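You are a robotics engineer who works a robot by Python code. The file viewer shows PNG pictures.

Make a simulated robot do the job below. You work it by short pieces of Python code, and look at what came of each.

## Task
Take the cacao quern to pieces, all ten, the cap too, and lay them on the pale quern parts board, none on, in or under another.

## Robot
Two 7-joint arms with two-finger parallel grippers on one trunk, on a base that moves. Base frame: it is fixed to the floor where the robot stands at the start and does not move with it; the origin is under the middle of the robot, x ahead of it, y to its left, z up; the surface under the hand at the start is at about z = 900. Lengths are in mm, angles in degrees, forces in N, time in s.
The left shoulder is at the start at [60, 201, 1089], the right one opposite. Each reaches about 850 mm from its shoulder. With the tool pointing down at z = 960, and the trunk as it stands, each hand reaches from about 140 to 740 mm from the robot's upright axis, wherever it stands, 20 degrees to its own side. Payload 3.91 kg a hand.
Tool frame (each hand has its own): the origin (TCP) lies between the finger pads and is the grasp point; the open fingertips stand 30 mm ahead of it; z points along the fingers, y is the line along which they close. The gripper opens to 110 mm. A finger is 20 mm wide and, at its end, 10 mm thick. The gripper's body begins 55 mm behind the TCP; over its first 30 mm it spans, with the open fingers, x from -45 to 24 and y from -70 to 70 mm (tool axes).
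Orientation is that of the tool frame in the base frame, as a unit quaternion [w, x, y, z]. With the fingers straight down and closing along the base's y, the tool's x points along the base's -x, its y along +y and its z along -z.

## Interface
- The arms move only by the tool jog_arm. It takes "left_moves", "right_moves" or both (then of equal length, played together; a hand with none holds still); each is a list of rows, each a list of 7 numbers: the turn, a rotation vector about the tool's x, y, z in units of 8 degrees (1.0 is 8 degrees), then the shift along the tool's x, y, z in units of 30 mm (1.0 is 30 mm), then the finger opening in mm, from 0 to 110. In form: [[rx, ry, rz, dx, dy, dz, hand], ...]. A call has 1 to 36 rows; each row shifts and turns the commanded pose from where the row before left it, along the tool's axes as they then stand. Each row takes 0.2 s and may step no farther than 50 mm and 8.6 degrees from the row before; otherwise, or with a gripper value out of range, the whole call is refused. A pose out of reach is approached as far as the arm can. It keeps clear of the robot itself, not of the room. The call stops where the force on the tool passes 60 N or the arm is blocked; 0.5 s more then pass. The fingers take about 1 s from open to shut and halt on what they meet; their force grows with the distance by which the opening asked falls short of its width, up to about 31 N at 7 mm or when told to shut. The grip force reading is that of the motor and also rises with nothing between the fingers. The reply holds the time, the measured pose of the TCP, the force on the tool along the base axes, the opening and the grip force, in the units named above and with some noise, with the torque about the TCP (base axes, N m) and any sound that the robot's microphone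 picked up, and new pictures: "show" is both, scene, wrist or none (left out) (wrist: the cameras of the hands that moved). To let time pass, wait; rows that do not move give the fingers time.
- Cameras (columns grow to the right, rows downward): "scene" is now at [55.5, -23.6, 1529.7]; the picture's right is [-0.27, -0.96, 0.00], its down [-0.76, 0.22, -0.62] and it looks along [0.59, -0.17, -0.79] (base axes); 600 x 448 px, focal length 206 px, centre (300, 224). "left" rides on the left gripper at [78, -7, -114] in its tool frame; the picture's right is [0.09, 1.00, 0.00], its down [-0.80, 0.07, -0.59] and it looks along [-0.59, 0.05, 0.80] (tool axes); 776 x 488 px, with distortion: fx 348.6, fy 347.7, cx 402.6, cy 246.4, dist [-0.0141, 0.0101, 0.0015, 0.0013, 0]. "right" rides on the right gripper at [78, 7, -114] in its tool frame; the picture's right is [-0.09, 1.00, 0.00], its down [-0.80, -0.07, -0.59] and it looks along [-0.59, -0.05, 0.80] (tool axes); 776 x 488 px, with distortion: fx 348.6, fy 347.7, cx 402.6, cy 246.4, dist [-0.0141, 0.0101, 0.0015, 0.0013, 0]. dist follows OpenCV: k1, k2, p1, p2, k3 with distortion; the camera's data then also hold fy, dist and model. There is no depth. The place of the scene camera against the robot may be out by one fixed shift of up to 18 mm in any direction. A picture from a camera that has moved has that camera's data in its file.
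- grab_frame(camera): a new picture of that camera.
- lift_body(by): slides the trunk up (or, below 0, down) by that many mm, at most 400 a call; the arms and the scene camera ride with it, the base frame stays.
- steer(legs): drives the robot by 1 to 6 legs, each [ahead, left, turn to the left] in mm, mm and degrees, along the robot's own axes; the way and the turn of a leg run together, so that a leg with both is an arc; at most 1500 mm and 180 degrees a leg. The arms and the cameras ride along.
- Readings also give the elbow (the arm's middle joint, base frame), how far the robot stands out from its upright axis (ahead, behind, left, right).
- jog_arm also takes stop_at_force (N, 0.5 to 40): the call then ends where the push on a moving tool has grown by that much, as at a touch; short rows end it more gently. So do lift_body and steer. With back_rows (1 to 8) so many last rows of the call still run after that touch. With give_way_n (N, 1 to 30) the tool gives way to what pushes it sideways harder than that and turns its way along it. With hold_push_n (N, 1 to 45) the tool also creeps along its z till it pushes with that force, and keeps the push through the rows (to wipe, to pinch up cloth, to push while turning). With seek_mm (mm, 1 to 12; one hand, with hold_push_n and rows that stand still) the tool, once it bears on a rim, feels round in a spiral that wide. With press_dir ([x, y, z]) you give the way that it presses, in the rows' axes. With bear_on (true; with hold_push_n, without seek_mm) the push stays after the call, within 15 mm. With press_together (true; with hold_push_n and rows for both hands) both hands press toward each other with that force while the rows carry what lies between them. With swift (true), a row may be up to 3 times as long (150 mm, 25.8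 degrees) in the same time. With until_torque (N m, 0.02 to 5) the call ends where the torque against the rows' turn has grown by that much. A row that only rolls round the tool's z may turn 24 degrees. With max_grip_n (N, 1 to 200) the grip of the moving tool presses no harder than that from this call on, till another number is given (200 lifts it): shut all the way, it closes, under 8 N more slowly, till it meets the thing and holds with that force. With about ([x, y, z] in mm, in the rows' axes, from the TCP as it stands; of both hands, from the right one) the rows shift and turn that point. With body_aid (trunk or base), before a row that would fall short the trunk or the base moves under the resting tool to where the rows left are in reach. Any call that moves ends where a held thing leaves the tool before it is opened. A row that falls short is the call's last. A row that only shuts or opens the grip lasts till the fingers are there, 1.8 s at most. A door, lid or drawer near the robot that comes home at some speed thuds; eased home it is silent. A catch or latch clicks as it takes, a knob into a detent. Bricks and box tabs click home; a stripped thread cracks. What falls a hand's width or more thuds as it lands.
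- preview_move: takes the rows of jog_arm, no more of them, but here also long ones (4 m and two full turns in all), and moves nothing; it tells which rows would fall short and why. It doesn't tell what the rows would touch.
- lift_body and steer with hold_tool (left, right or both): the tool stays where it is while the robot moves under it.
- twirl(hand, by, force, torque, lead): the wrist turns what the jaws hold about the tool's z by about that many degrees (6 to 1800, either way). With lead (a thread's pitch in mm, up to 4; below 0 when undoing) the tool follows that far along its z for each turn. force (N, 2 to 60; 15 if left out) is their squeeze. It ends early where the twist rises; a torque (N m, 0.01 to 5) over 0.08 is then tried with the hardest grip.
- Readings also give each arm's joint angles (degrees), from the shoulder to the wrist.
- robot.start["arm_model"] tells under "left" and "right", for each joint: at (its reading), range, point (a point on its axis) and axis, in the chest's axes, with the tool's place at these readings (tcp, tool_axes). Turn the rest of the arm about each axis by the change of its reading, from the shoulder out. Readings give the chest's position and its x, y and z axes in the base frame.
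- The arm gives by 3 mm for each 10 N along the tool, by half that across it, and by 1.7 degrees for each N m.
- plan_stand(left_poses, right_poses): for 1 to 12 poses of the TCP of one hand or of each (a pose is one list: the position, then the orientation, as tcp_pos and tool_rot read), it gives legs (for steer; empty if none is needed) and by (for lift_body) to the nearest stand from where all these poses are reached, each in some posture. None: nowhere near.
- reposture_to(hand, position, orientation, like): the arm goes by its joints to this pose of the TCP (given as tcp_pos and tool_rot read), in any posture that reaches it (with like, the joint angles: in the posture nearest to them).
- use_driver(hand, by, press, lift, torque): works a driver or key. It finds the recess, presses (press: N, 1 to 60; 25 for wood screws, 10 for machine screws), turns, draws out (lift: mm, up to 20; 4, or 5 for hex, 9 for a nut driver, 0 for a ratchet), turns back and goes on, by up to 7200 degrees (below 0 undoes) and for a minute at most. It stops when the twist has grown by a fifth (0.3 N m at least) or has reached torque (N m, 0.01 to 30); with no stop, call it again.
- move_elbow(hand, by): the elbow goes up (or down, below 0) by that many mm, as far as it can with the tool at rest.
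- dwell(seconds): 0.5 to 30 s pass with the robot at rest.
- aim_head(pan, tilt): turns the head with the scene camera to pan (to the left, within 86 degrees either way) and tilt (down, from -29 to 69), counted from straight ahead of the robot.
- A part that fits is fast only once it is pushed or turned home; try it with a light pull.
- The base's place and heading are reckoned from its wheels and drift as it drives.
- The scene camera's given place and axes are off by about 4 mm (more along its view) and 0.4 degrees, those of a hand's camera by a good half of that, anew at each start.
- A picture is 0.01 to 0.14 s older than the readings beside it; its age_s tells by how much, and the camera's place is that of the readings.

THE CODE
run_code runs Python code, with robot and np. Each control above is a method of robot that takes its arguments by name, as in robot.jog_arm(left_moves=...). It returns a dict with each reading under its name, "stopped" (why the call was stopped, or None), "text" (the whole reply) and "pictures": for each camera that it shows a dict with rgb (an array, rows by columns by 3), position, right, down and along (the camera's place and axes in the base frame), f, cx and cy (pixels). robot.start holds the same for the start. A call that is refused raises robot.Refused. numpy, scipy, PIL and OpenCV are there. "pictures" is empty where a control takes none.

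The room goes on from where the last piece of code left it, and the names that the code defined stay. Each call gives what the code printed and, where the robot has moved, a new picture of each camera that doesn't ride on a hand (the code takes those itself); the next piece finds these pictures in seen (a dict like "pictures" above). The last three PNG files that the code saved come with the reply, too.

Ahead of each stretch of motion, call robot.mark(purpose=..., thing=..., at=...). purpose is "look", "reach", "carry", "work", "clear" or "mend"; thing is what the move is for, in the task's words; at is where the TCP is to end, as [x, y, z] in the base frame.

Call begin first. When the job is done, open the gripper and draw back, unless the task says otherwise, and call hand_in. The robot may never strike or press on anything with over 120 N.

Request:
begin()

```text
The code runs in /workdir/runs/start0.
t: 0.0
left_tcp_pos: [342.5, 154.6, 1270.6]
left_tool_rot: [-0.001, 0.0, 1.0, -0.001]
left_ft_force: [0.1, 0.5, 0.6]
left_torque: [0.01, 0.02, 0.01]
left_opening: 110.0
left_finger_force: 0.1
left_joint angles: [-31.6, 3.7, 0.4, 84.5, -17.3, 102.3, 29.9]
left_elbow: [76.9, 304.7, 1410.1]
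right_tcp_pos: [360.9, -109.0, 1272.4]
right_tool_rot: [0.0, 0.0, 1.0, -0.001]
right_ft_force: [0.8, -0.7, -0.2]
right_torque: [-0.01, 0.01, 0.0]
right_opening: 109.8
right_finger_force: 0.0
right_joint angles: [-22.0, 10.5, 17.3, 79.9, -18.9, 102.5, 37.2]
right_elbow: [117.8, -295.7, 1408.8]
trunk travel left (down, up): [-533.0, 57.0]
robot x, y, heading: [-0.1, -2.3, -0.2]
stands out: [414.0, 287.0, 384.0, 373.0]
chest position: [0.6, -0.4, 1089.2]
chest axes: [[1.0, 0.0, -0.0012], [0.0, 1.0, -0.0001], [0.0012, 0.0001, 1.0]]
head pan, tilt: [-15.9, 51.9]
at 0 s; pictures: scene
```

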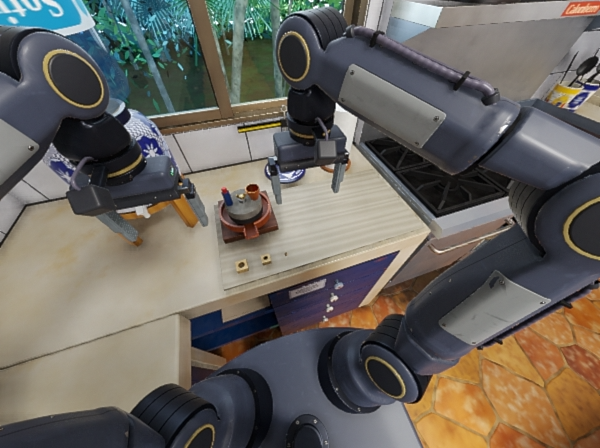

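```python
from PIL import Image
import cv2, json
print(robot.start.keys())
print(robot.start['arm_model'])
P={}
for c in ['scene','left','right']:
    r=robot.grab_frame(camera=c)
    P[c]=r['pictures'][c]
    print({k:v for k,v in P[c].items() if k!='rgb'})
Image.fromarray(P['left']['rgb']).save('l.png')
Image.fromarray(P['right']['rgb']).save('r.png')
Image.fromarray(P['scene']['rgb'][130:320,190:450]).resize((1300,950),Image.BICUBIC).save('s.png')
```

```text
dict_keys(['stopped', 'text', 't', 'left_tcp_pos', 'left_tool_rot', 'left_ft_force', 'left_torque', 'left_opening', 'left_finger_force', 'left_joint angles', 'left_elbow', 'right_tcp_pos', 'right_tool_rot', 'right_ft_force', 'right_torque', 'right_opening', 'right_finger_force', 'right_joint angles', 'right_elbow', 'trunk travel left (down, up)', 'robot x, y, heading', 'stands out', 'chest position', 'chest axes', 'head pan, tilt', 'pictures', 'arm_model'])
{'left': {'at': [-31.57, 3.66, 0.42, 84.45, -17.27, 102.28, 29.91], 'range': [[-129.0, 129.0], [-84.0, 118.0], [-147.0, 147.0], [2.0, 152.0], [-164.0, 164.0], [-115.0, 115.0], [-172.0, 172.0]], 'point': [[58.9, 146.1, -150.9], [58.7, 201.3, 0.3], [64.1, 232.8, 96.5], [76.7, 306.3, 321.1], [161.4, 257.8, 342.4], [341.2, 154.7, 387.7], [341.2, 154.6, 317.7]], 'axis': [[-0.0011, 0.3428, 0.9394], [0.5238, 0.8004, -0.2915], [-0.0533, -0.3107, -0.949], [0.5301, 0.7966, -0.2906], [-0.8474, 0.4861, -0.2134], [0.4977, 0.8674, -0.0006], [-0.0003, 0.0008, 1.0]], 'slides': [False, False, False, False, False, False, False], 'tcp': [341.2, 154.5, 182.7], 'tool_axes': [[-1.0, -0.0011, -0.0003], [-0.0011, 1.0, -0.0008], [0.0003, -0.0008, -1.0]]}, 'right': {'at': [-22.01, 10.54, 17.25, 79.91, -18.94, 102.47, 37.24], 'range': [[-129.0, 129.0], [-84.0, 118.0], [-147.0, 147.0],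 [2.0, 152.0], [-164.0, 164.0], [-115.0, 115.0], [-172.0, 172.0]], 'point': [[58.9, -146.3, -150.9], [58.7, -201.5, 0.3], [75.8, -229.2, 96.3], [115.7, -293.7, 320.4], [193.3, -234.7, 342.1], [358.1, -109.3, 388.1], [358.2, -109.3, 318.1]], 'axis': [[0.0011, 0.343, -0.9394], [-0.3751, 0.8709, 0.3176], [0.1686, -0.2728, 0.9472], [-0.6286, 0.7104, 0.3164], [0.777, 0.5909, 0.2169], [-0.6053, 0.796, -0.0004], [0.0011, 0.0003, -1.0]], 'slides': [False, False, False, False, False, False, False], 'tcp': [358.3, -109.3, 183.1], 'tool_axes': [[-1.0, -0.0001, -0.0011], [-0.0001, 1.0, 0.0003], [0.0011, 0.0003, -1.0]]}}
{'position': array([  55.5,  -23.6, 1529.7]), 'right': array([-2.733e-01, -9.619e-01,  4.000e-04]), 'down': array([-0.7577,  0.2151, -0.6161]), 'along': array([ 0.5926, -0.1687, -0.7876]), 'f': 205.7, 'cx': 300.0, 'cy': 224.0, 'age_s': 0.033}
{'position': array([ 266.8,  148.2, 1384.2]), 'right': array([-0.0911,  0.9958, -0.0012]), 'down': array([0.8025, 0.0741, 0.5919]), 'along': array([ 0.5895,  0.053 , -0.806 ]), 'f': 348.6, 'cx': 402.6, 'cy': 246.4, 'fy': 347.7, 'dist': array([-0.0141,  0.0101,  0.0015,  0.0013,  0.    ]), 'model': 'radial', 'age_s': 0.037}
{'position': array([ 283.7, -102.8, 1384.6]), 'right': array([8.89e-02, 9.96e-01, 6.00e-04]), 'down': array([ 0.8021, -0.0719,  0.5929]), 'along': array([ 0.5906, -0.0523, -0.8054]), 'f': 348.6, 'cx': 402.6, 'cy': 246.4, 'fy': 347.7, 'dist': array([-0.0141,  0.0101,  0.0015,  0.0013,  0.    ]), 'model': 'radial', 'age_s': 0.042}
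at 0 s; pictures: l.png, r.png, s.png
```

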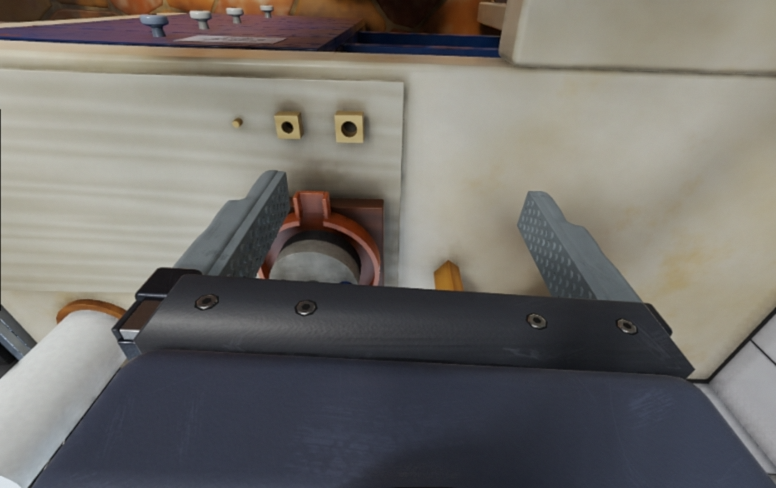

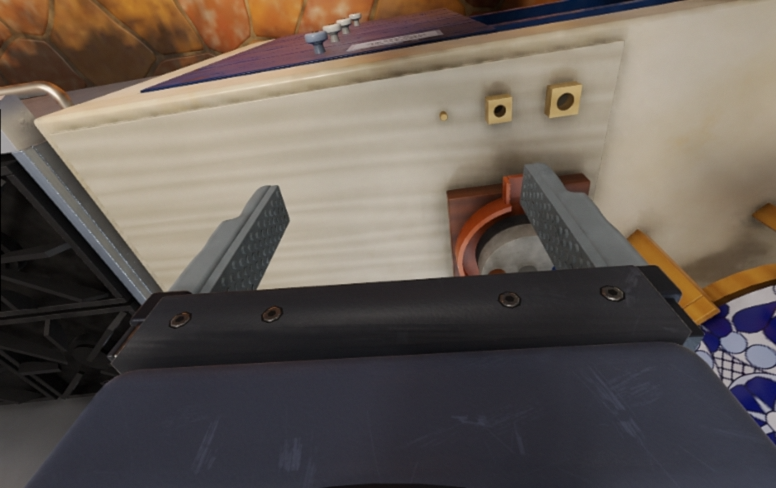

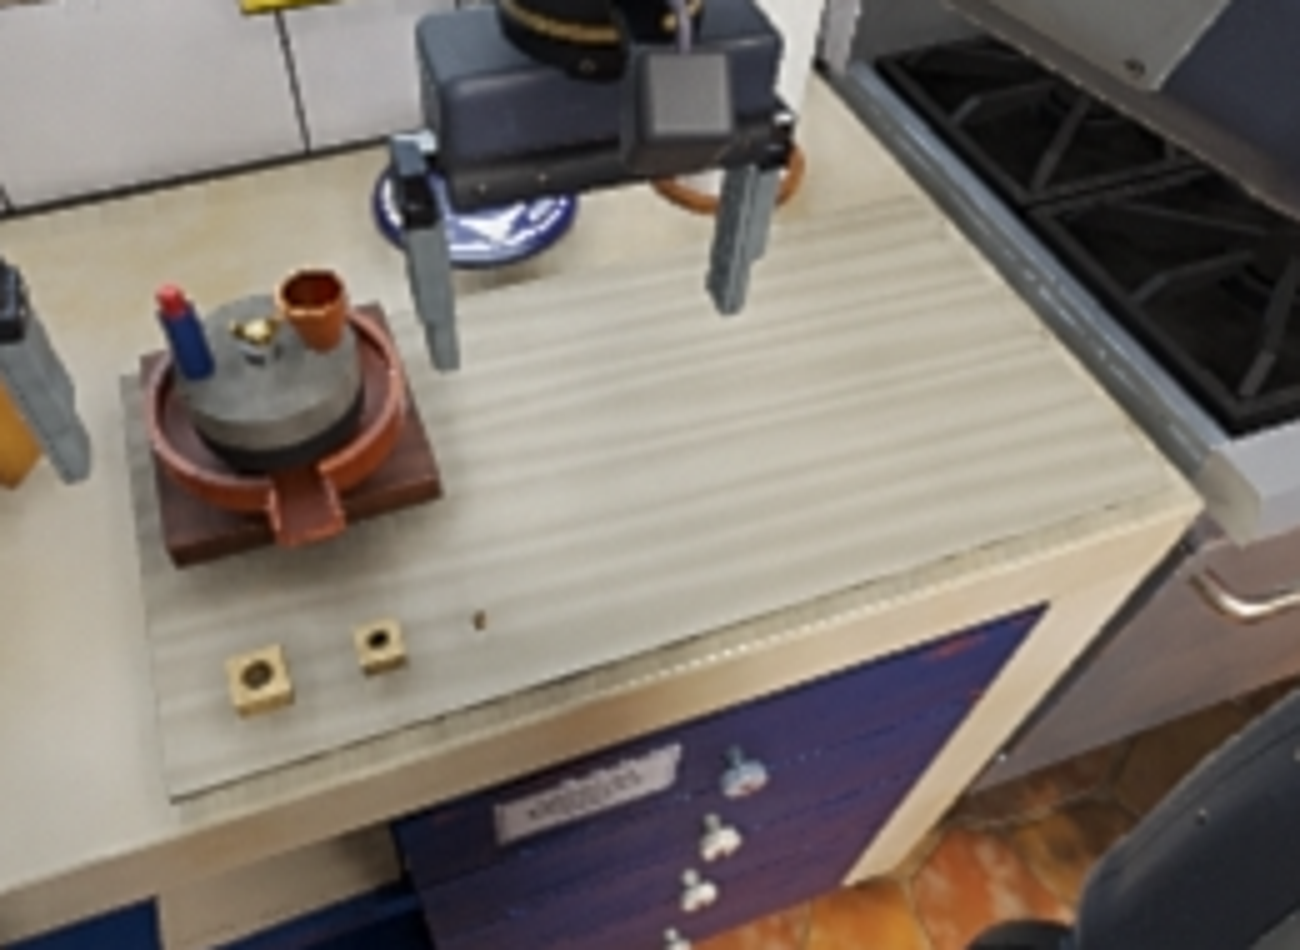

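```python
from scipy.spatial.transform import Rotation as Rot
def ray(p,u,v):
    if 'dist' in p:
        K=np.array([[p['f'],0,p['cx']],[0,p['fy'],p['cy']],[0,0,1]])
        x,y=cv2.undistortPoints(np.array([[[u,v]]],float),K,np.array(p['dist']))[0,0]
    else:
        x=(u-p['cx'])/p['f']; y=(v-p['cy'])/p['f']
    d=np.array(p['along'])+x*np.array(p['right'])+y*np.array(p['down'])
    return np.array(p['position'],float),d/np.linalg.norm(d)
def onz(p,u,v,z):
    o,d=ray(p,u,v); return o+d*(z-o[2])/d[2]
def proj(p,X):
    X=np.atleast_2d(np.array(X,float))-p['position']
    c=np.stack([X@p['right'],X@p['down'],X@p['along']],1)
    if 'dist' in p:
        K=np.array([[p['f'],0,p['cx']],[0,p['fy'],p['cy']],[0,0,1]])
        return cv2.projectPoints(c,np.zeros(3),np.zeros(3),K,np.array(p['dist']))[0][:,0]
    return np.stack([p['cx']+p['f']*c[:,0]/c[:,2],p['cy']+p['f']*c[:,1]/c[:,2]],1)
def tri(*obs):
    A=np.zeros((3,3));b=np.zeros(3);R=[]
    for p,u,v in obs:
        o,d=ray(p,u,v);M=np.eye(3)-np.outer(d,d);A+=M;b+=M@o;R.append((o,M))
    X=np.linalg.solve(A,b)
    return X.round(1),[round(float(np.linalg.norm(M@(X-o))),1) for o,M in R]
def crop(p,x0,y0,x1,y1,s,name,grid=True,step=10):
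    from PIL import ImageDraw
    a=p['rgb'] if isinstance(p,dict) else p
    im=Image.fromarray(np.ascontiguousarray(a[y0:y1,x0:x1])).resize((int((x1-x0)*s),int((y1-y0)*s)),Image.BICUBIC)
    d=ImageDraw.Draw(im)
    if grid:
        for x in range((x0//step+1)*step,x1,step):
            X=(x-x0+.5)*s; d.line([X,0,X,8],fill=(255,0,0)); d.text((X-8,9),str(x),fill=(255,0,0))
        for y in range((y0//step+1)*step,y1,step):
            Y=(y-y0+.5)*s; d.line([0,Y,8,Y],fill=(255,0,0)); d.text((10,Y-5),str(y),fill=(255,0,0))
    im.save(name); return im
def avg(cam,n=6):
    ps=[robot.grab_frame(camera=cam)['pictures'][cam] for i in range(n)]
    p=dict(ps[-1]); p['rgb']=np.mean([q['rgb'].astype(float) for q in ps],0).round().astype(np.uint8)
    for k in ['position','right','down','along']: p[k]=np.mean([q[k] for q in ps],0)
    return p
S0=avg('scene');L0=avg('left');R0=avg('right')
crop(S0,205,170,305,290,10,'s.png')
crop(L0,200,60,440,300,4.5,'l.png',step=20)
crop(R0,410,30,650,290,4.5,'r.png',step=20)
print(tri((L0,348,128),(R0,565,101)),tri((L0,288,127),(R0,499,110)),tri((L0,236,123),(R0,443,117)))
print(tri((L0,404,82),(R0,625,41)))
for uv in [(224.5,290),(214,205),(370,170),(427,228)]: print(onz(S0,*uv,902))
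```

```text
(array([413.7,  89.7, 927.8]), [2.2, 2.2]) (array([420.3,  10. , 921.7]), [3.1, 3.1]) (array([424.5, -61.2, 913.6]), [2.4, 2.4])
(array([356.3, 157.5, 905.5]), [2.0, 2.0])
[342.01486442 137.79326684 902.        ]
[722.69840945 159.83982244 902.        ]
[ 756.20884324 -577.84624792  902.        ]
[ 376.78079458 -619.15421454  902.        ]
at 0 s; pictures: s.png, l.png, r.png
```

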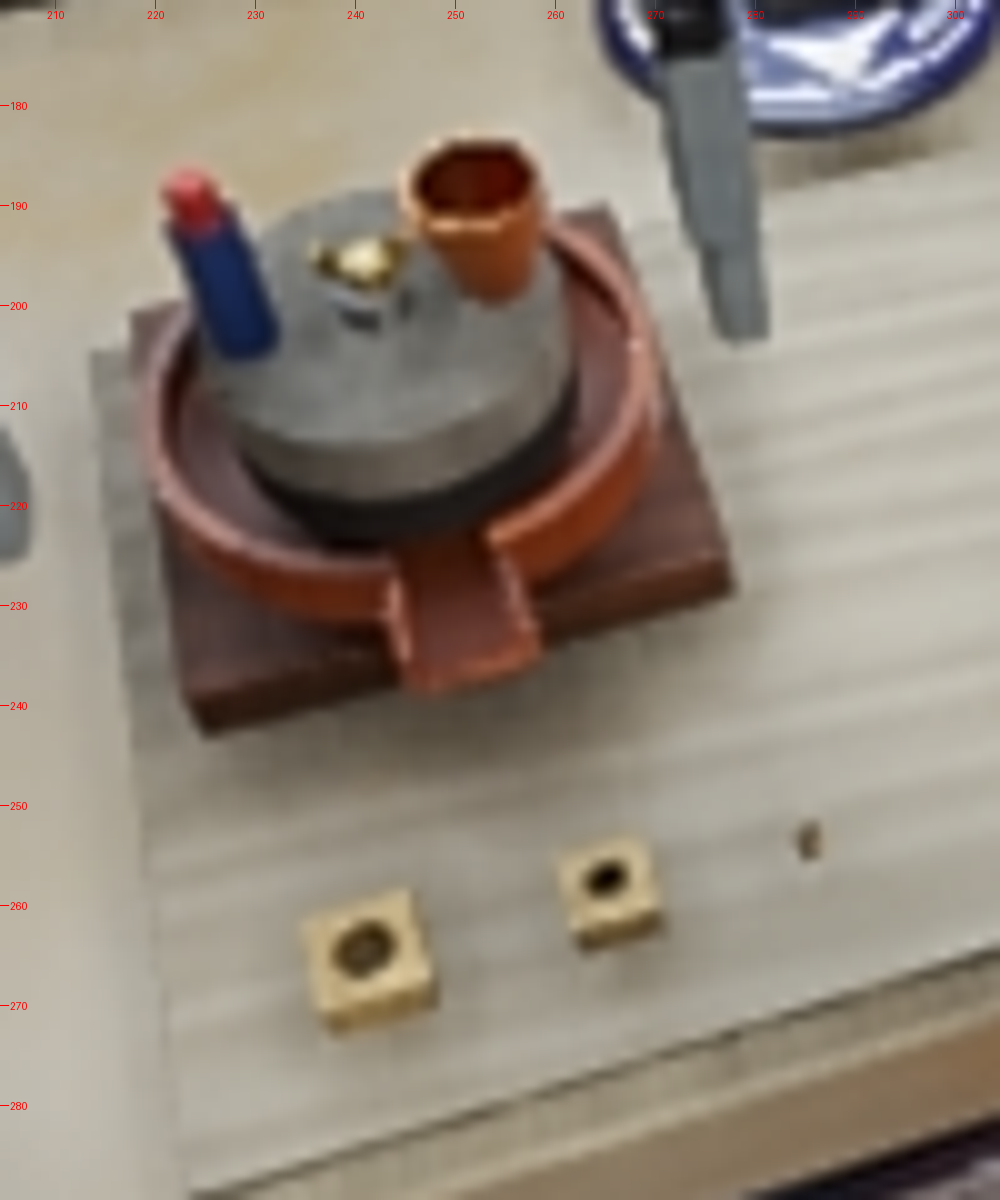

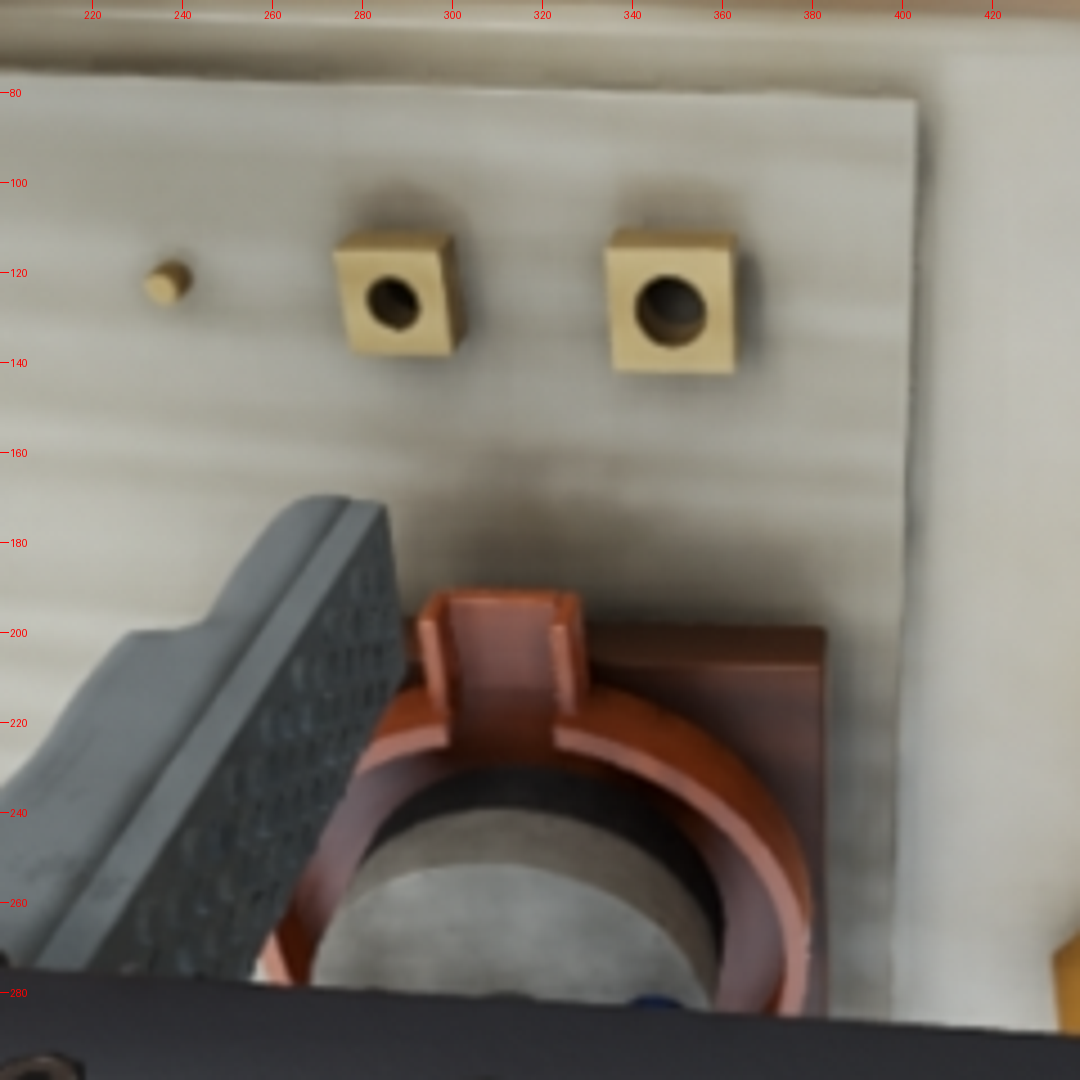

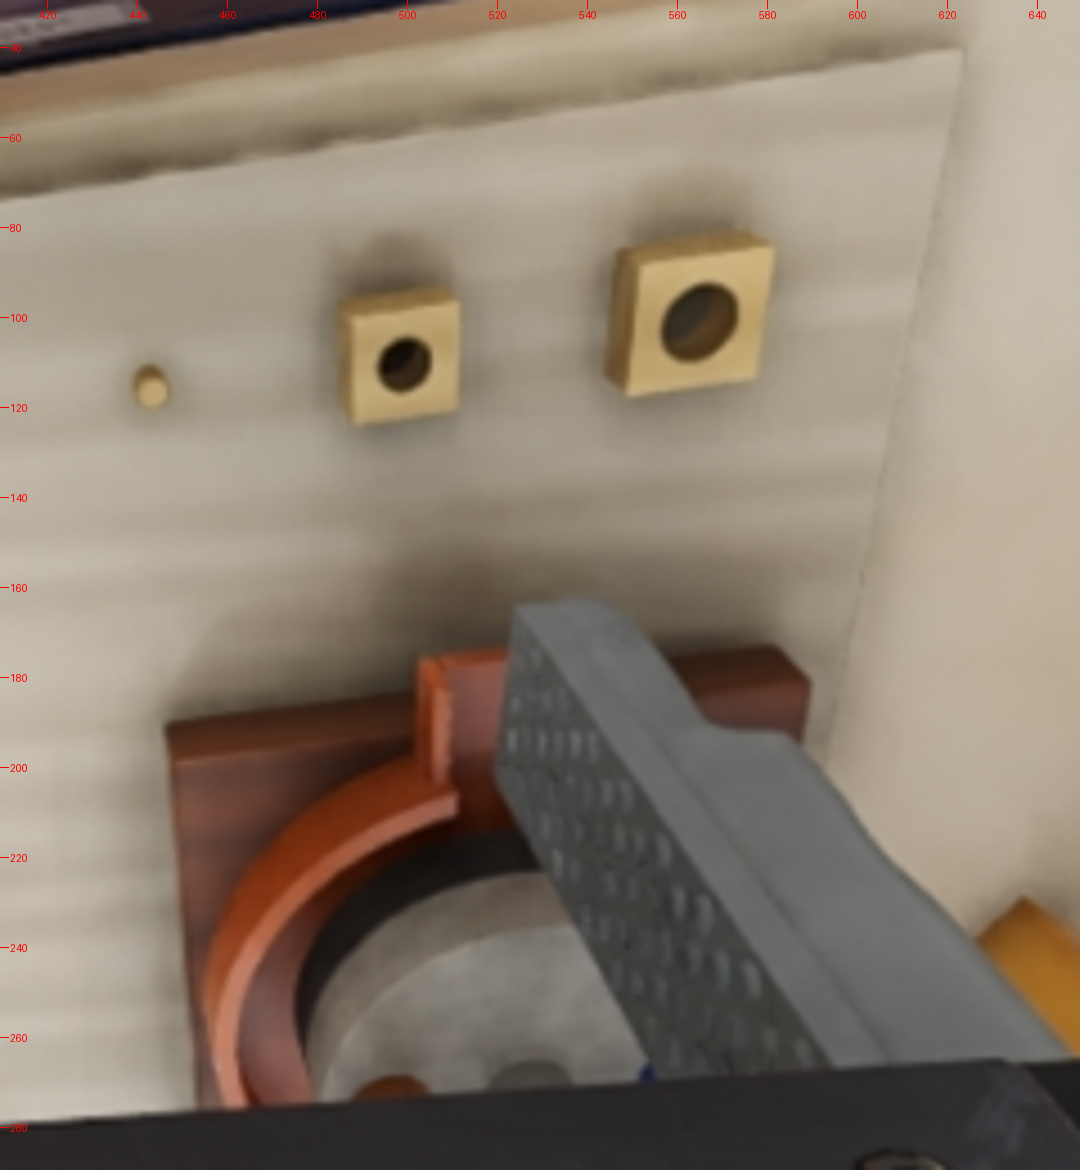

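```python
np.set_printoptions(suppress=True,precision=2,linewidth=150)
print('base FL top',tri((L0,383,207),(R0,589,181)), 'bot',tri((L0,383,199),(R0,582,173)))
print('sock1',tri((L0,348.7,128.5),(R0,565,101)),proj(S0,[413.7,89.7,927.8]),'obs 240.7,264.3')
print('sock2',proj(S0,[420.3,10,921.7]),'obs 265,257.2')
print('corner',proj(S0,[356.3,157.5,905.5]),'obs 223.5,289')
print('spout tipR',tri((L0,294.5,196.5),(R0,507,179.5)))
print('rim R end',tri((L0,299,223),(R0,511,208)))
print('base FR', onz(R0,448,199,925), onz(R0,446,190,905))
for uv in [(223,239),(277,225),(217.5,201),(265,190)]: print(onz(S0,*uv,925))
for z in (980,990,1000,1010):
    print(z,[onz(L0,*uv,z)[:2] for uv in [(307,251),(270,276),(356,279)]],[onz(R0,*uv,z)[:2] for uv in [(535,234.5),(481,268)]])
crop(L0,150,10,310,70,8,'l.png',grid=False).rotate(180).save('l.png')
crop(R0,330,10,470,70,8,'r.png',grid=False).rotate(180).save('r.png')
crop(S0,0,0,600,448,2.2,'s.png',step=50)
```

```text
base FL top (array([525.9, 142.2, 931.7]), [1.7, 1.7]) bot (array([524. , 141. , 909.7]), [2.1, 2.1])
sock1 (array([414.4,  90.4, 926.3]), [2.5, 2.5]) [[236.15 262.17]] obs 240.7,264.3
sock2 [[260.53 255.45]] obs 265,257.2
corner [[217.42 286.94]] obs 223.5,289
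spout tipR (array([504.1,  19.6, 955.1]), [4.0, 4.0])
rim R end (array([541.4,  25.5, 966.2]), [2.8, 2.8])
base FR [539.23 -57.55 925.  ] [534.47 -58.43 905.  ]
[520.02 126.77 925.  ]
[529.29 -69.57 925.  ]
[717.45 138.78 925.  ]
[729.42 -59.38 925.  ]
980 [array([583.45,  36.92]), array([637.51, -23.45]), array([631.45, 108.74])] [array([576.13,  58.25]), array([631.37, -14.79])]
990 [array([575.62,  39.67]), array([628.33, -19.2 ]), array([622.43, 109.71])] [array([568.9 ,  54.27]), array([622.78, -16.97])]
1000 [array([567.79,  42.42]), array([619.16, -14.95]), array([613.41, 110.69])] [array([561.68,  50.29]), array([614.18, -19.14])]
1010 [array([559.95,  45.18]), array([609.99, -10.71]), array([604.39, 111.66])] [array([554.45,  46.31]), array([605.59, -21.32])]
at 0 s; pictures: l.png, r.png, s.png
```

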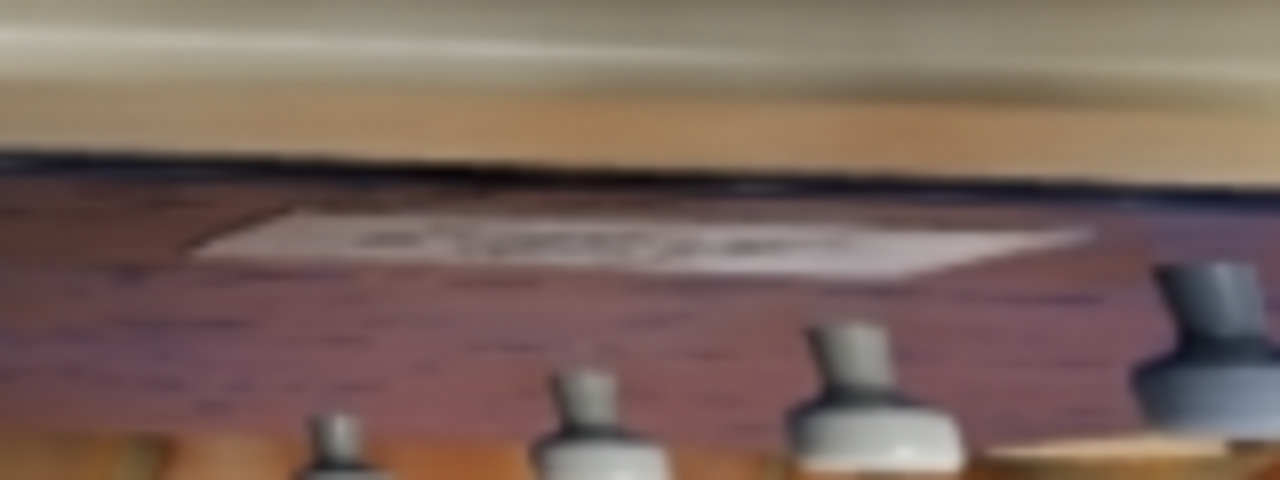

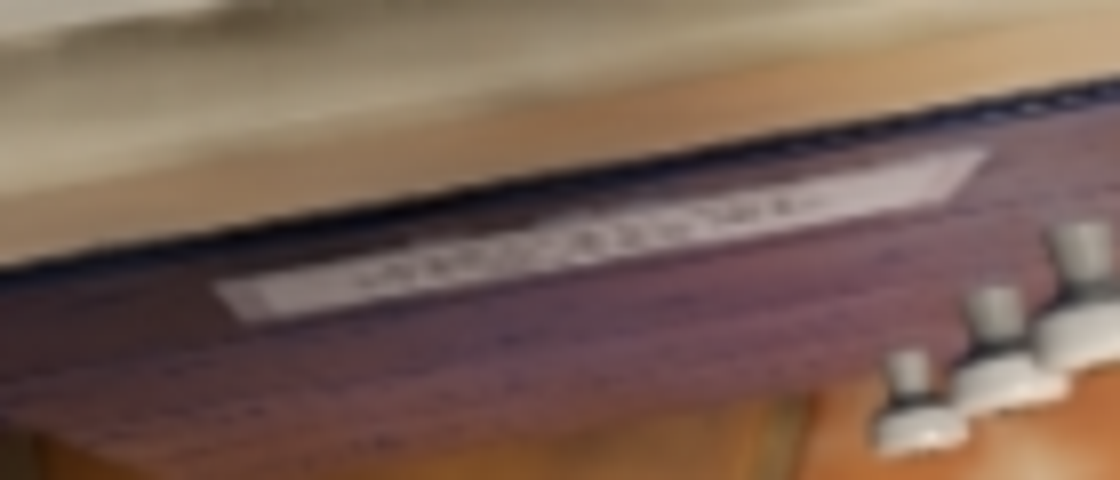

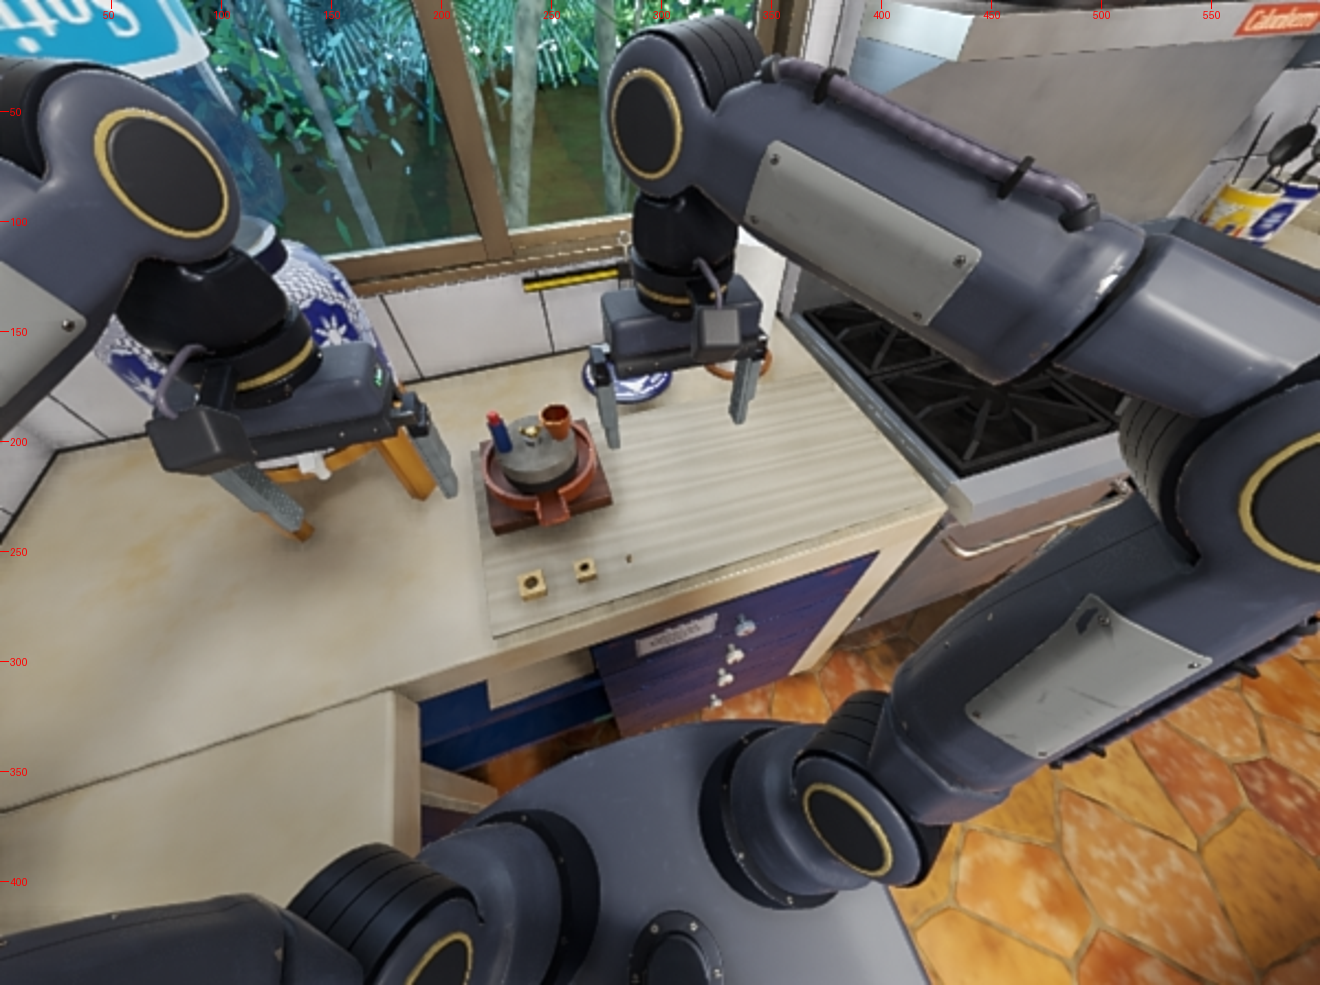

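```python
from scipy.optimize import least_squares
from scipy.spatial.transform import Slerp
pts=[([414.4,90.4,926.3],(240.7,264.3)),([420.3,10,921.7],(265,257.2)),([356.3,157.5,905.5],(223.5,289)),([525.9,142.2,930],(223,239)),([524,141,908],(225,243))]
def shifted(p,d):
    q=dict(p); q['position']=p['position']+d; return q
sol=least_squares(lambda d:np.concatenate([proj(shifted(S0,d),X)[0]-uv for X,uv in pts]+[d*0.03]),np.zeros(3))
SD=sol.x; print(SD,sol.fun)
S0c=shifted(S0,SD)
print('board',[onz(S0c,*uv,905) for uv in [(223.5,289),(213.5,204.7),(372,169),(425,227)]])
print('base',[onz(S0c,*uv,928) for uv in [(223,239),(277,225),(217.5,201),(265,190)]])
for n,uv in dict(handlebot=(229,202.5),hopbot=(254,197),nut=(240.5,195.5),captop=(223,188),hoptop=(251.7,187.7)).items():
    print(n,[onz(S0c,*uv,z) for z in (1000,1030,1060,1090)])

ST={}
def upd(r):
    for k,v in r.items():
        if k not in('pictures','text'): ST[k]=v
    return r
upd(robot.start)
def q2R(q): return Rot.from_quat([q[1],q[2],q[3],q[0]])
def R2q(R):
    x,y,z,w=R.as_quat(); return [w,x,y,z]
DOWN=Rot.from_matrix(np.diag([-1.,1,-1]))
def ori(yaw=0,pitch=0,roll=0):
    # pitch>0: fingers lean forward (away from the camera side)
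    return Rot.from_euler('z',yaw,degrees=True)*Rot.from_euler('y',-pitch,degrees=True)*Rot.from_euler('x',roll,degrees=True)*DOWN
def pose(h): return np.array(ST[h+'_tcp_pos'],float),q2R(ST[h+'_tool_rot'])
GR={'left':110.,'right':110.}
def path(h,wps,v=40.,w=7.5,blend=40.,n=None,start=None):
    # wps: list of (pos,R or None,opening or None); smooth, eased rows
    p0,R0_=start if start else pose(h)
    Ps=[p0];Rs=[R0_];G=[GR[h]]
    for wp in wps:
        Ps.append(np.array(wp[0],float)); Rs.append(wp[1] if len(wp)>1 and wp[1] is not None else Rs[-1]); G.append(wp[2] if len(wp)>2 and wp[2] is not None else G[-1])
    Ps=np.array(Ps)
    c=[max(np.linalg.norm(Ps[i+1]-Ps[i])/v,np.degrees((Rs[i].inv()*Rs[i+1]).magnitude())/w,1e-3) for i in range(len(wps))]
    T=np.r_[0,np.cumsum(c)]
    sl=Slerp(T,Rot.concatenate(Rs))
    lin=lambda t:np.array([np.interp(t,T,Ps[:,k]) for k in range(3)])
    def at(t):
        for i in range(1,len(T)-1):
            a=min(0.5,blend/max(np.linalg.norm(Ps[i]-Ps[i-1]),1e-6))*c[i-1]; b=min(0.5,blend/max(np.linalg.norm(Ps[i+1]-Ps[i]),1e-6))*c[i]
            if T[i]-a<t<T[i]+b:
                s=(t-T[i]+a)/(a+b); return (1-s)**2*lin(T[i]-a)+2*s*(1-s)*Ps[i]+s*s*lin(T[i]+b)
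        return lin(t)
    N=n or max(1,int(np.ceil(T[-1]+(1.6 if T[-1]>1 else 0.8 if T[-1]>.3 else 0))))
    wt=np.ones(N)
    if N>=3: wt[0]=.5; wt[-1]=.35
    if N>=5: wt[1]=.85; wt[-2]=.7
    ts=np.minimum(np.cumsum(wt)/wt.sum()*T[-1],T[-1])
    rows=[];p=p0;R=R0_
    for t in ts:
        pn=at(t);Rn=sl(t)
        rows.append([*(np.degrees((R.inv()*Rn).as_rotvec())/8),*(R.inv().apply(pn-p)/30),float(np.interp(t,T,G))]); p,R=pn,Rn
    return [[float(x) for x in r] for r in rows]
def rep(r,hs=('left','right')):
    if r.get('stopped'): print('STOPPED:',r['stopped'])
    for h in hs:
        p,R=pose(h); e=(R*DOWN.inv()).as_euler('ZYX',degrees=True)
        print(h,'t',ST['t'],p,'ypr',np.array([e[0],-e[1],e[2]]).round(1),'F',ST[h+'_ft_force'],'T',ST[h+'_torque'],'open',ST[h+'_opening'],'gf',ST[h+'_finger_force'],'J',ST[h+'_joint angles'])
    known=('t:','left_','right_','trunk','robot x','stands','chest','head')
    for l in r['text'].splitlines():
        if not l.startswith(known): print('  >',l)
def jog(h,rows,**k):
    r=upd(robot.jog_arm(**{h+'_moves':rows},**k)); GR[h]=rows[-1][6]; rep(r,(h,)); return r
def go(h,wps,v=40.,w=7.5,blend=40.,**k): return jog(h,path(h,wps,v,w,blend),**k)
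def go2(wl,wr,v=40.,w=7.5,blend=40.,**k):
    n=max(len(path('left',wl,v,w,blend)),len(path('right',wr,v,w,blend)))
    a=path('left',wl,v,w,blend,n);b=path('right',wr,v,w,blend,n)
    r=upd(robot.jog_arm(left_moves=a,right_moves=b,**k));GR['left']=a[-1][6];GR['right']=b[-1][6];rep(r);return r
def prev(h,wps,**k):
    r=robot.preview_move(**{h+'_moves':path(h,wps,**k)}); print(h,r['text']); return r
def grip(h,o,n=1,**k): return jog(h,[[0,0,0,0,0,0,float(o)]]*n,**k)
prev('right',[([600,-10,1170],ori(0),80),([632,2,1050],)])
prev('left',[([600,100,1190],ori(0),60),([625,95,1080],)])
prev('right',[([650,-450,1100],ori(0),60),([650,-450,940],)])
prev('right',[([625,95,1200],ori(0),60),([625,95,1080],)])
```

```text
[ 7.42 14.43  5.81] [ 0.44 -0.33  0.41 -0.05 -0.64 -0.37 -0.2   0.54 -0.03  0.28  0.22  0.43  0.17]
board [array([354.81, 155.77, 905.  ]), array([735.46, 177.07, 905.  ]), array([ 771.2 , -579.11,  905.  ]), array([ 391.87, -603.06,  905.  ])]
base [array([529.6, 141.9, 928. ]), array([538.91, -55.35, 928.  ]), array([727.95, 153.97, 928.  ]), array([739.98, -45.12, 928.  ])]
handlebot [array([ 630.11,   95.09, 1000.  ]), array([ 598.34,   89.25, 1030.  ]), array([ 566.56,   83.41, 1060.  ]), array([ 534.79,   77.57, 1090.  ])]
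hopbot [array([ 633.55,    4.6 , 1000.  ]), array([ 601.58,    3.83, 1030.  ]), array([ 569.62,    3.06, 1060.  ]), array([ 537.65,    2.29, 1090.  ])]
nut [array([ 655.07,   51.63, 1000.  ]), array([ 621.9 ,   48.22, 1030.  ]), array([ 588.72,   44.81, 1060.  ]), array([ 555.55,   41.41, 1090.  ])]
captop [array([ 714.67,  111.91, 1000.  ]), array([ 678.16,  105.12, 1030.  ]), array([ 641.65,   98.34, 1060.  ]), array([ 605.14,   91.56, 1090.  ])]
hoptop [array([ 686.39,    5.98, 1000.  ]), array([ 651.46,    5.13, 1030.  ]), array([ 616.53,    4.28, 1060.  ]), array([ 581.61,    3.43, 1090.  ])]
right every row is in reach
left every row is in reach
right right hand would fall short: row 13 (row 13: joint 4 at its end (1 is at the shoulder); short by 31.0 mm and 0.0 degrees; another posture of the arm reaches the last pose; with body_aid the robot looks for a place from which the rows are in reach)
right right hand would fall short: row 8, 9, 10 (row 8: joint 6 at its end (1 is at the shoulder); short by 19.0 mm and 0.0 degrees; no clear posture reaches the last pose from here; it does with the base 100.0 mm ahead and 0.0 to the left; it does with the tool turned by [21.0, -21.0, 0.0] degrees about the base axes; with body_aid the robot looks for a place from which the rows are in reach)
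at 0 s; pictures: scene
```

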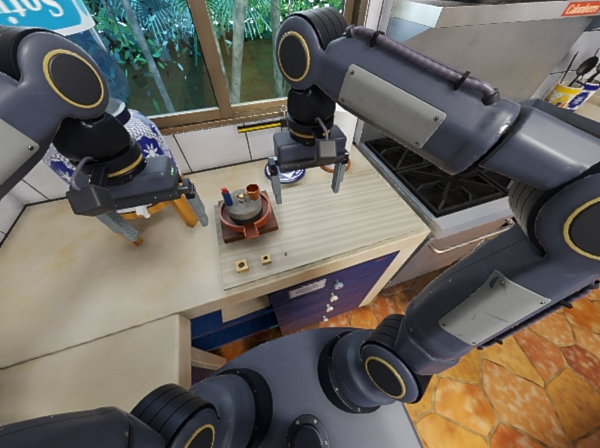

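```python
print([onz(S0c,*uv,900) for uv in [(137,243),(193,225),(285,172),(335,163)]])
robot.mark(purpose='reach',thing='cap',at=[630,96,1085])
r=go('left',[([585,97,1150],ori(0),90)])
L1=avg('left',4)
Image.fromarray(L1['rgb']).save('l.png')
crop(L1,220,90,480,290,5,'l2.png',step=20)
```

```text
[array([618.96, 452.25, 900.  ]), array([650.44, 258.2 , 900.  ]), array([ 871.61, -162.98,  900.  ]), array([ 872.82, -425.42,  900.  ])]
left t 3.0 [ 585.3   97.9 1152.8] ypr [-0.   0.1  0.1] F [-0.4, 0.6, -0.8] T [0.02, 0.02, 0.0] open 90.1 gf 0.1 J [-21.2, 46.3, -3.0, 46.7, -16.9, 93.4, 19.0]
  > left joints allow a turn about the tool's z of: [200.0, -170.0]
at 3 s; pictures: scene, l.png, l2.png
```

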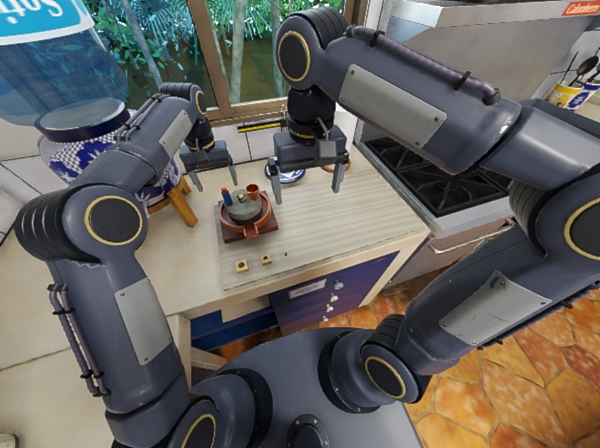

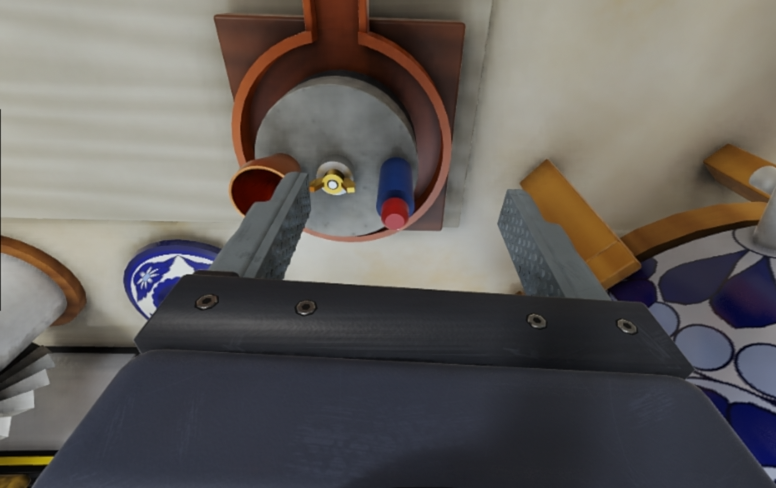

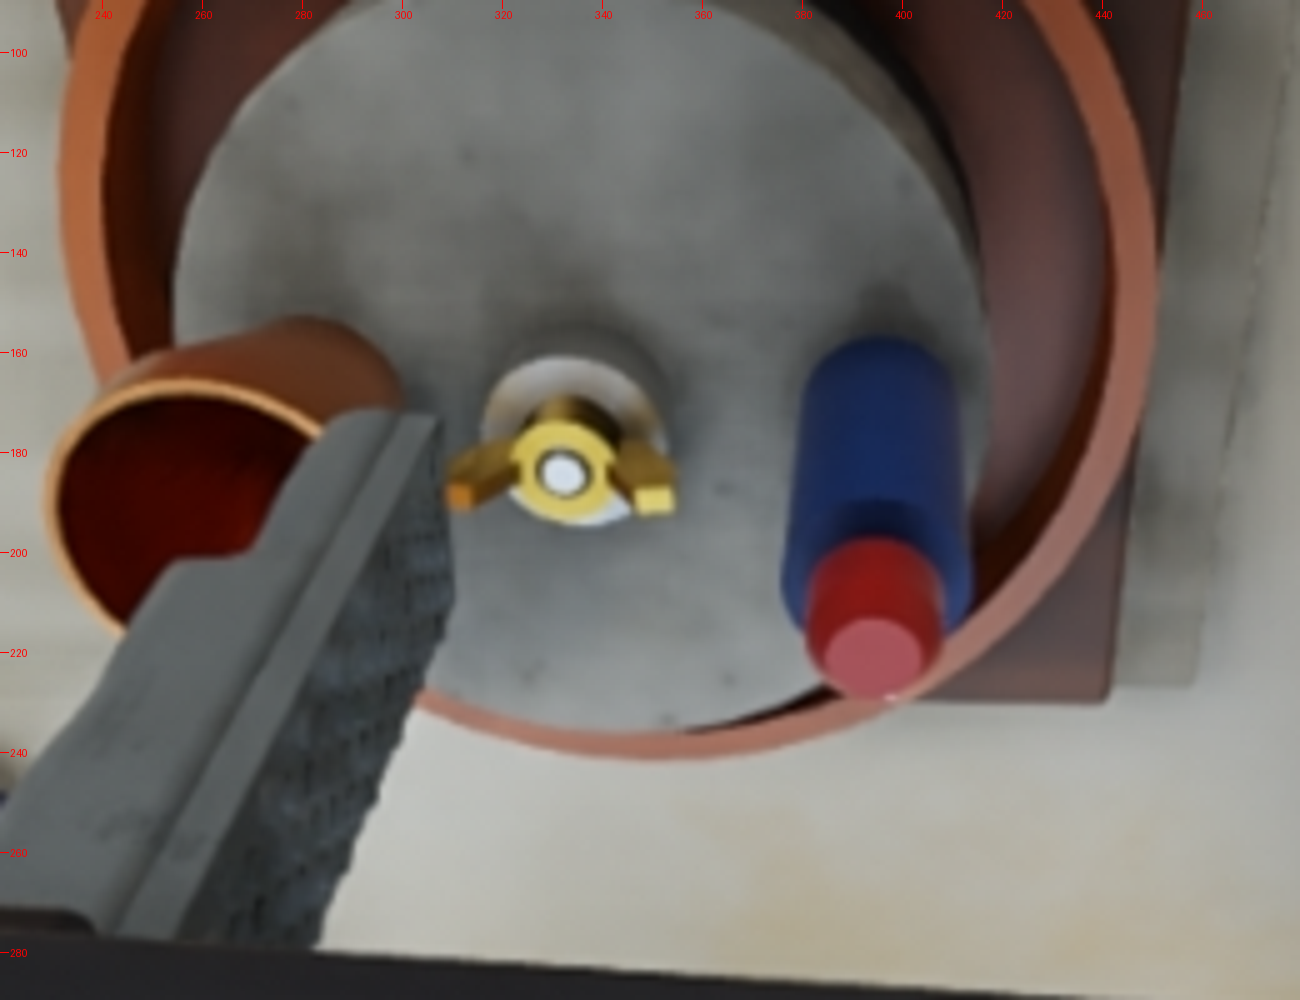

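```python
from PIL import ImageDraw
def circ(c,r,n=72):
    a=np.linspace(0,2*np.pi,n+1); return np.array(c,float)+np.stack([r*np.cos(a),r*np.sin(a),0*a],1)
def over(p,box,s,name,curves,step=20):
    im=crop(p,*box,s,name,step=step); d=ImageDraw.Draw(im)
    for C in curves:
        uv=(proj(p,C)-np.array(box[:2])+.5)*s
        if len(uv)==1: x,y=uv[0]; d.line([x-5,y,x+5,y],fill=(0,255,0)); d.line([x,y-5,x,y+5],fill=(0,255,0))
        else: d.line([tuple(x) for x in uv],fill=(0,255,0))
    im.save(name)
def fitc(obs,x0,fix={}):
    def full(x):
        x=np.array(x); 
        for k,v in fix.items(): x[k]=v
        return x
    def f(x):
        x=full(x); return [np.linalg.norm(onz(p,u,v,x[2])[:2]-x[:2])-x[3] for p,uvs in obs for u,v in uvs]
    s=least_squares(f,x0); return full(s.x),np.abs(s.fun).max().round(2)
print('FL',tri((L0,383,207),(L1,464.5,22.5)),tri((R0,589,181),(L1,464.5,22.5)))
print('FR',tri((R0,448,199),(L1,215,14.5)))
print('rimL',tri((L0,323,225),(L1,359,41)))
run1=[(254.5,150),(260,124),(280,100),(417,165),(350,235.5),(320,232),(380,228),(400,118)]
print(fitc([(L1,run1),(L0,[(307,251),(270,276),(356,279),(335,258)])],[630,46,1000,65]))
print(fitc([(L1,run1),(R0,[(535,234.5),(481,268),(500,245)])],[630,46,1000,65]))
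print('cap',tri((L1,394.2,221.3),(S0c,223,188)),'nut',tri((L1,332,184.2),(S0c,240.7,195.3)))
for z in (1010,1020,1030): print(z,onz(L1,332,184.2,z),fitc([(L1,[(316,175),(332,160.6),(352.6,177),(336,194.6),(322,189)])],[630,46,z,14],{2:z}))
for z in (1060,1070,1080): print(z,onz(L1,394.2,221.3,z))
print(fitc([(L1,[(380,171),(384,162),(395.5,156.6),(406,161),(411,171)])],[630,96,1000,12],{2:1000}))
crop(L1,200,0,500,250,4,'l2.png',step=20)
crop(L1,295,140,425,240,10,'l.png',step=10)
```

```text
FL (array([524.2, 141.9, 937.6]), [0.5, 0.5]) (array([524.5, 142.4, 930.4]), [0.2, 0.2])
FR (array([535.9, -58.3, 931.3]), [0.2, 0.2])
rimL (array([540.2,  61.1, 973.7]), [0.3, 0.3])
(array([ 629.18,   48.67, 1003.87,   64.69]), np.float64(1.24))
(array([633.33,  46.93, 994.43,  67.15]), np.float64(0.73))
cap (array([ 634.6,   96.4, 1066. ]), [0.6, 0.6]) nut (array([ 632.8,   47.6, 1021.5]), [0.9, 0.9])
1010 [ 639.29   44.76 1010.  ] (array([ 633.77,   46.86, 1010.  ,   14.74]), np.float64(0.12))
1020 [ 634.16   46.53 1020.  ] (array([ 628.86,   48.55, 1020.  ,   14.16]), np.float64(0.12))
1030 [ 629.04   48.31 1030.  ] (array([ 623.95,   50.24, 1030.  ,   13.59]), np.float64(0.11))
1060 [ 638.72   96.03 1060.  ]
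1070 [ 632.38   95.74 1070.  ]
1080 [ 626.04   95.45 1080.  ]
(array([ 628.48,   95.3 , 1000.  ,   12.65]), np.float64(0.25))
at 3 s; pictures: l2.png, l.png
```

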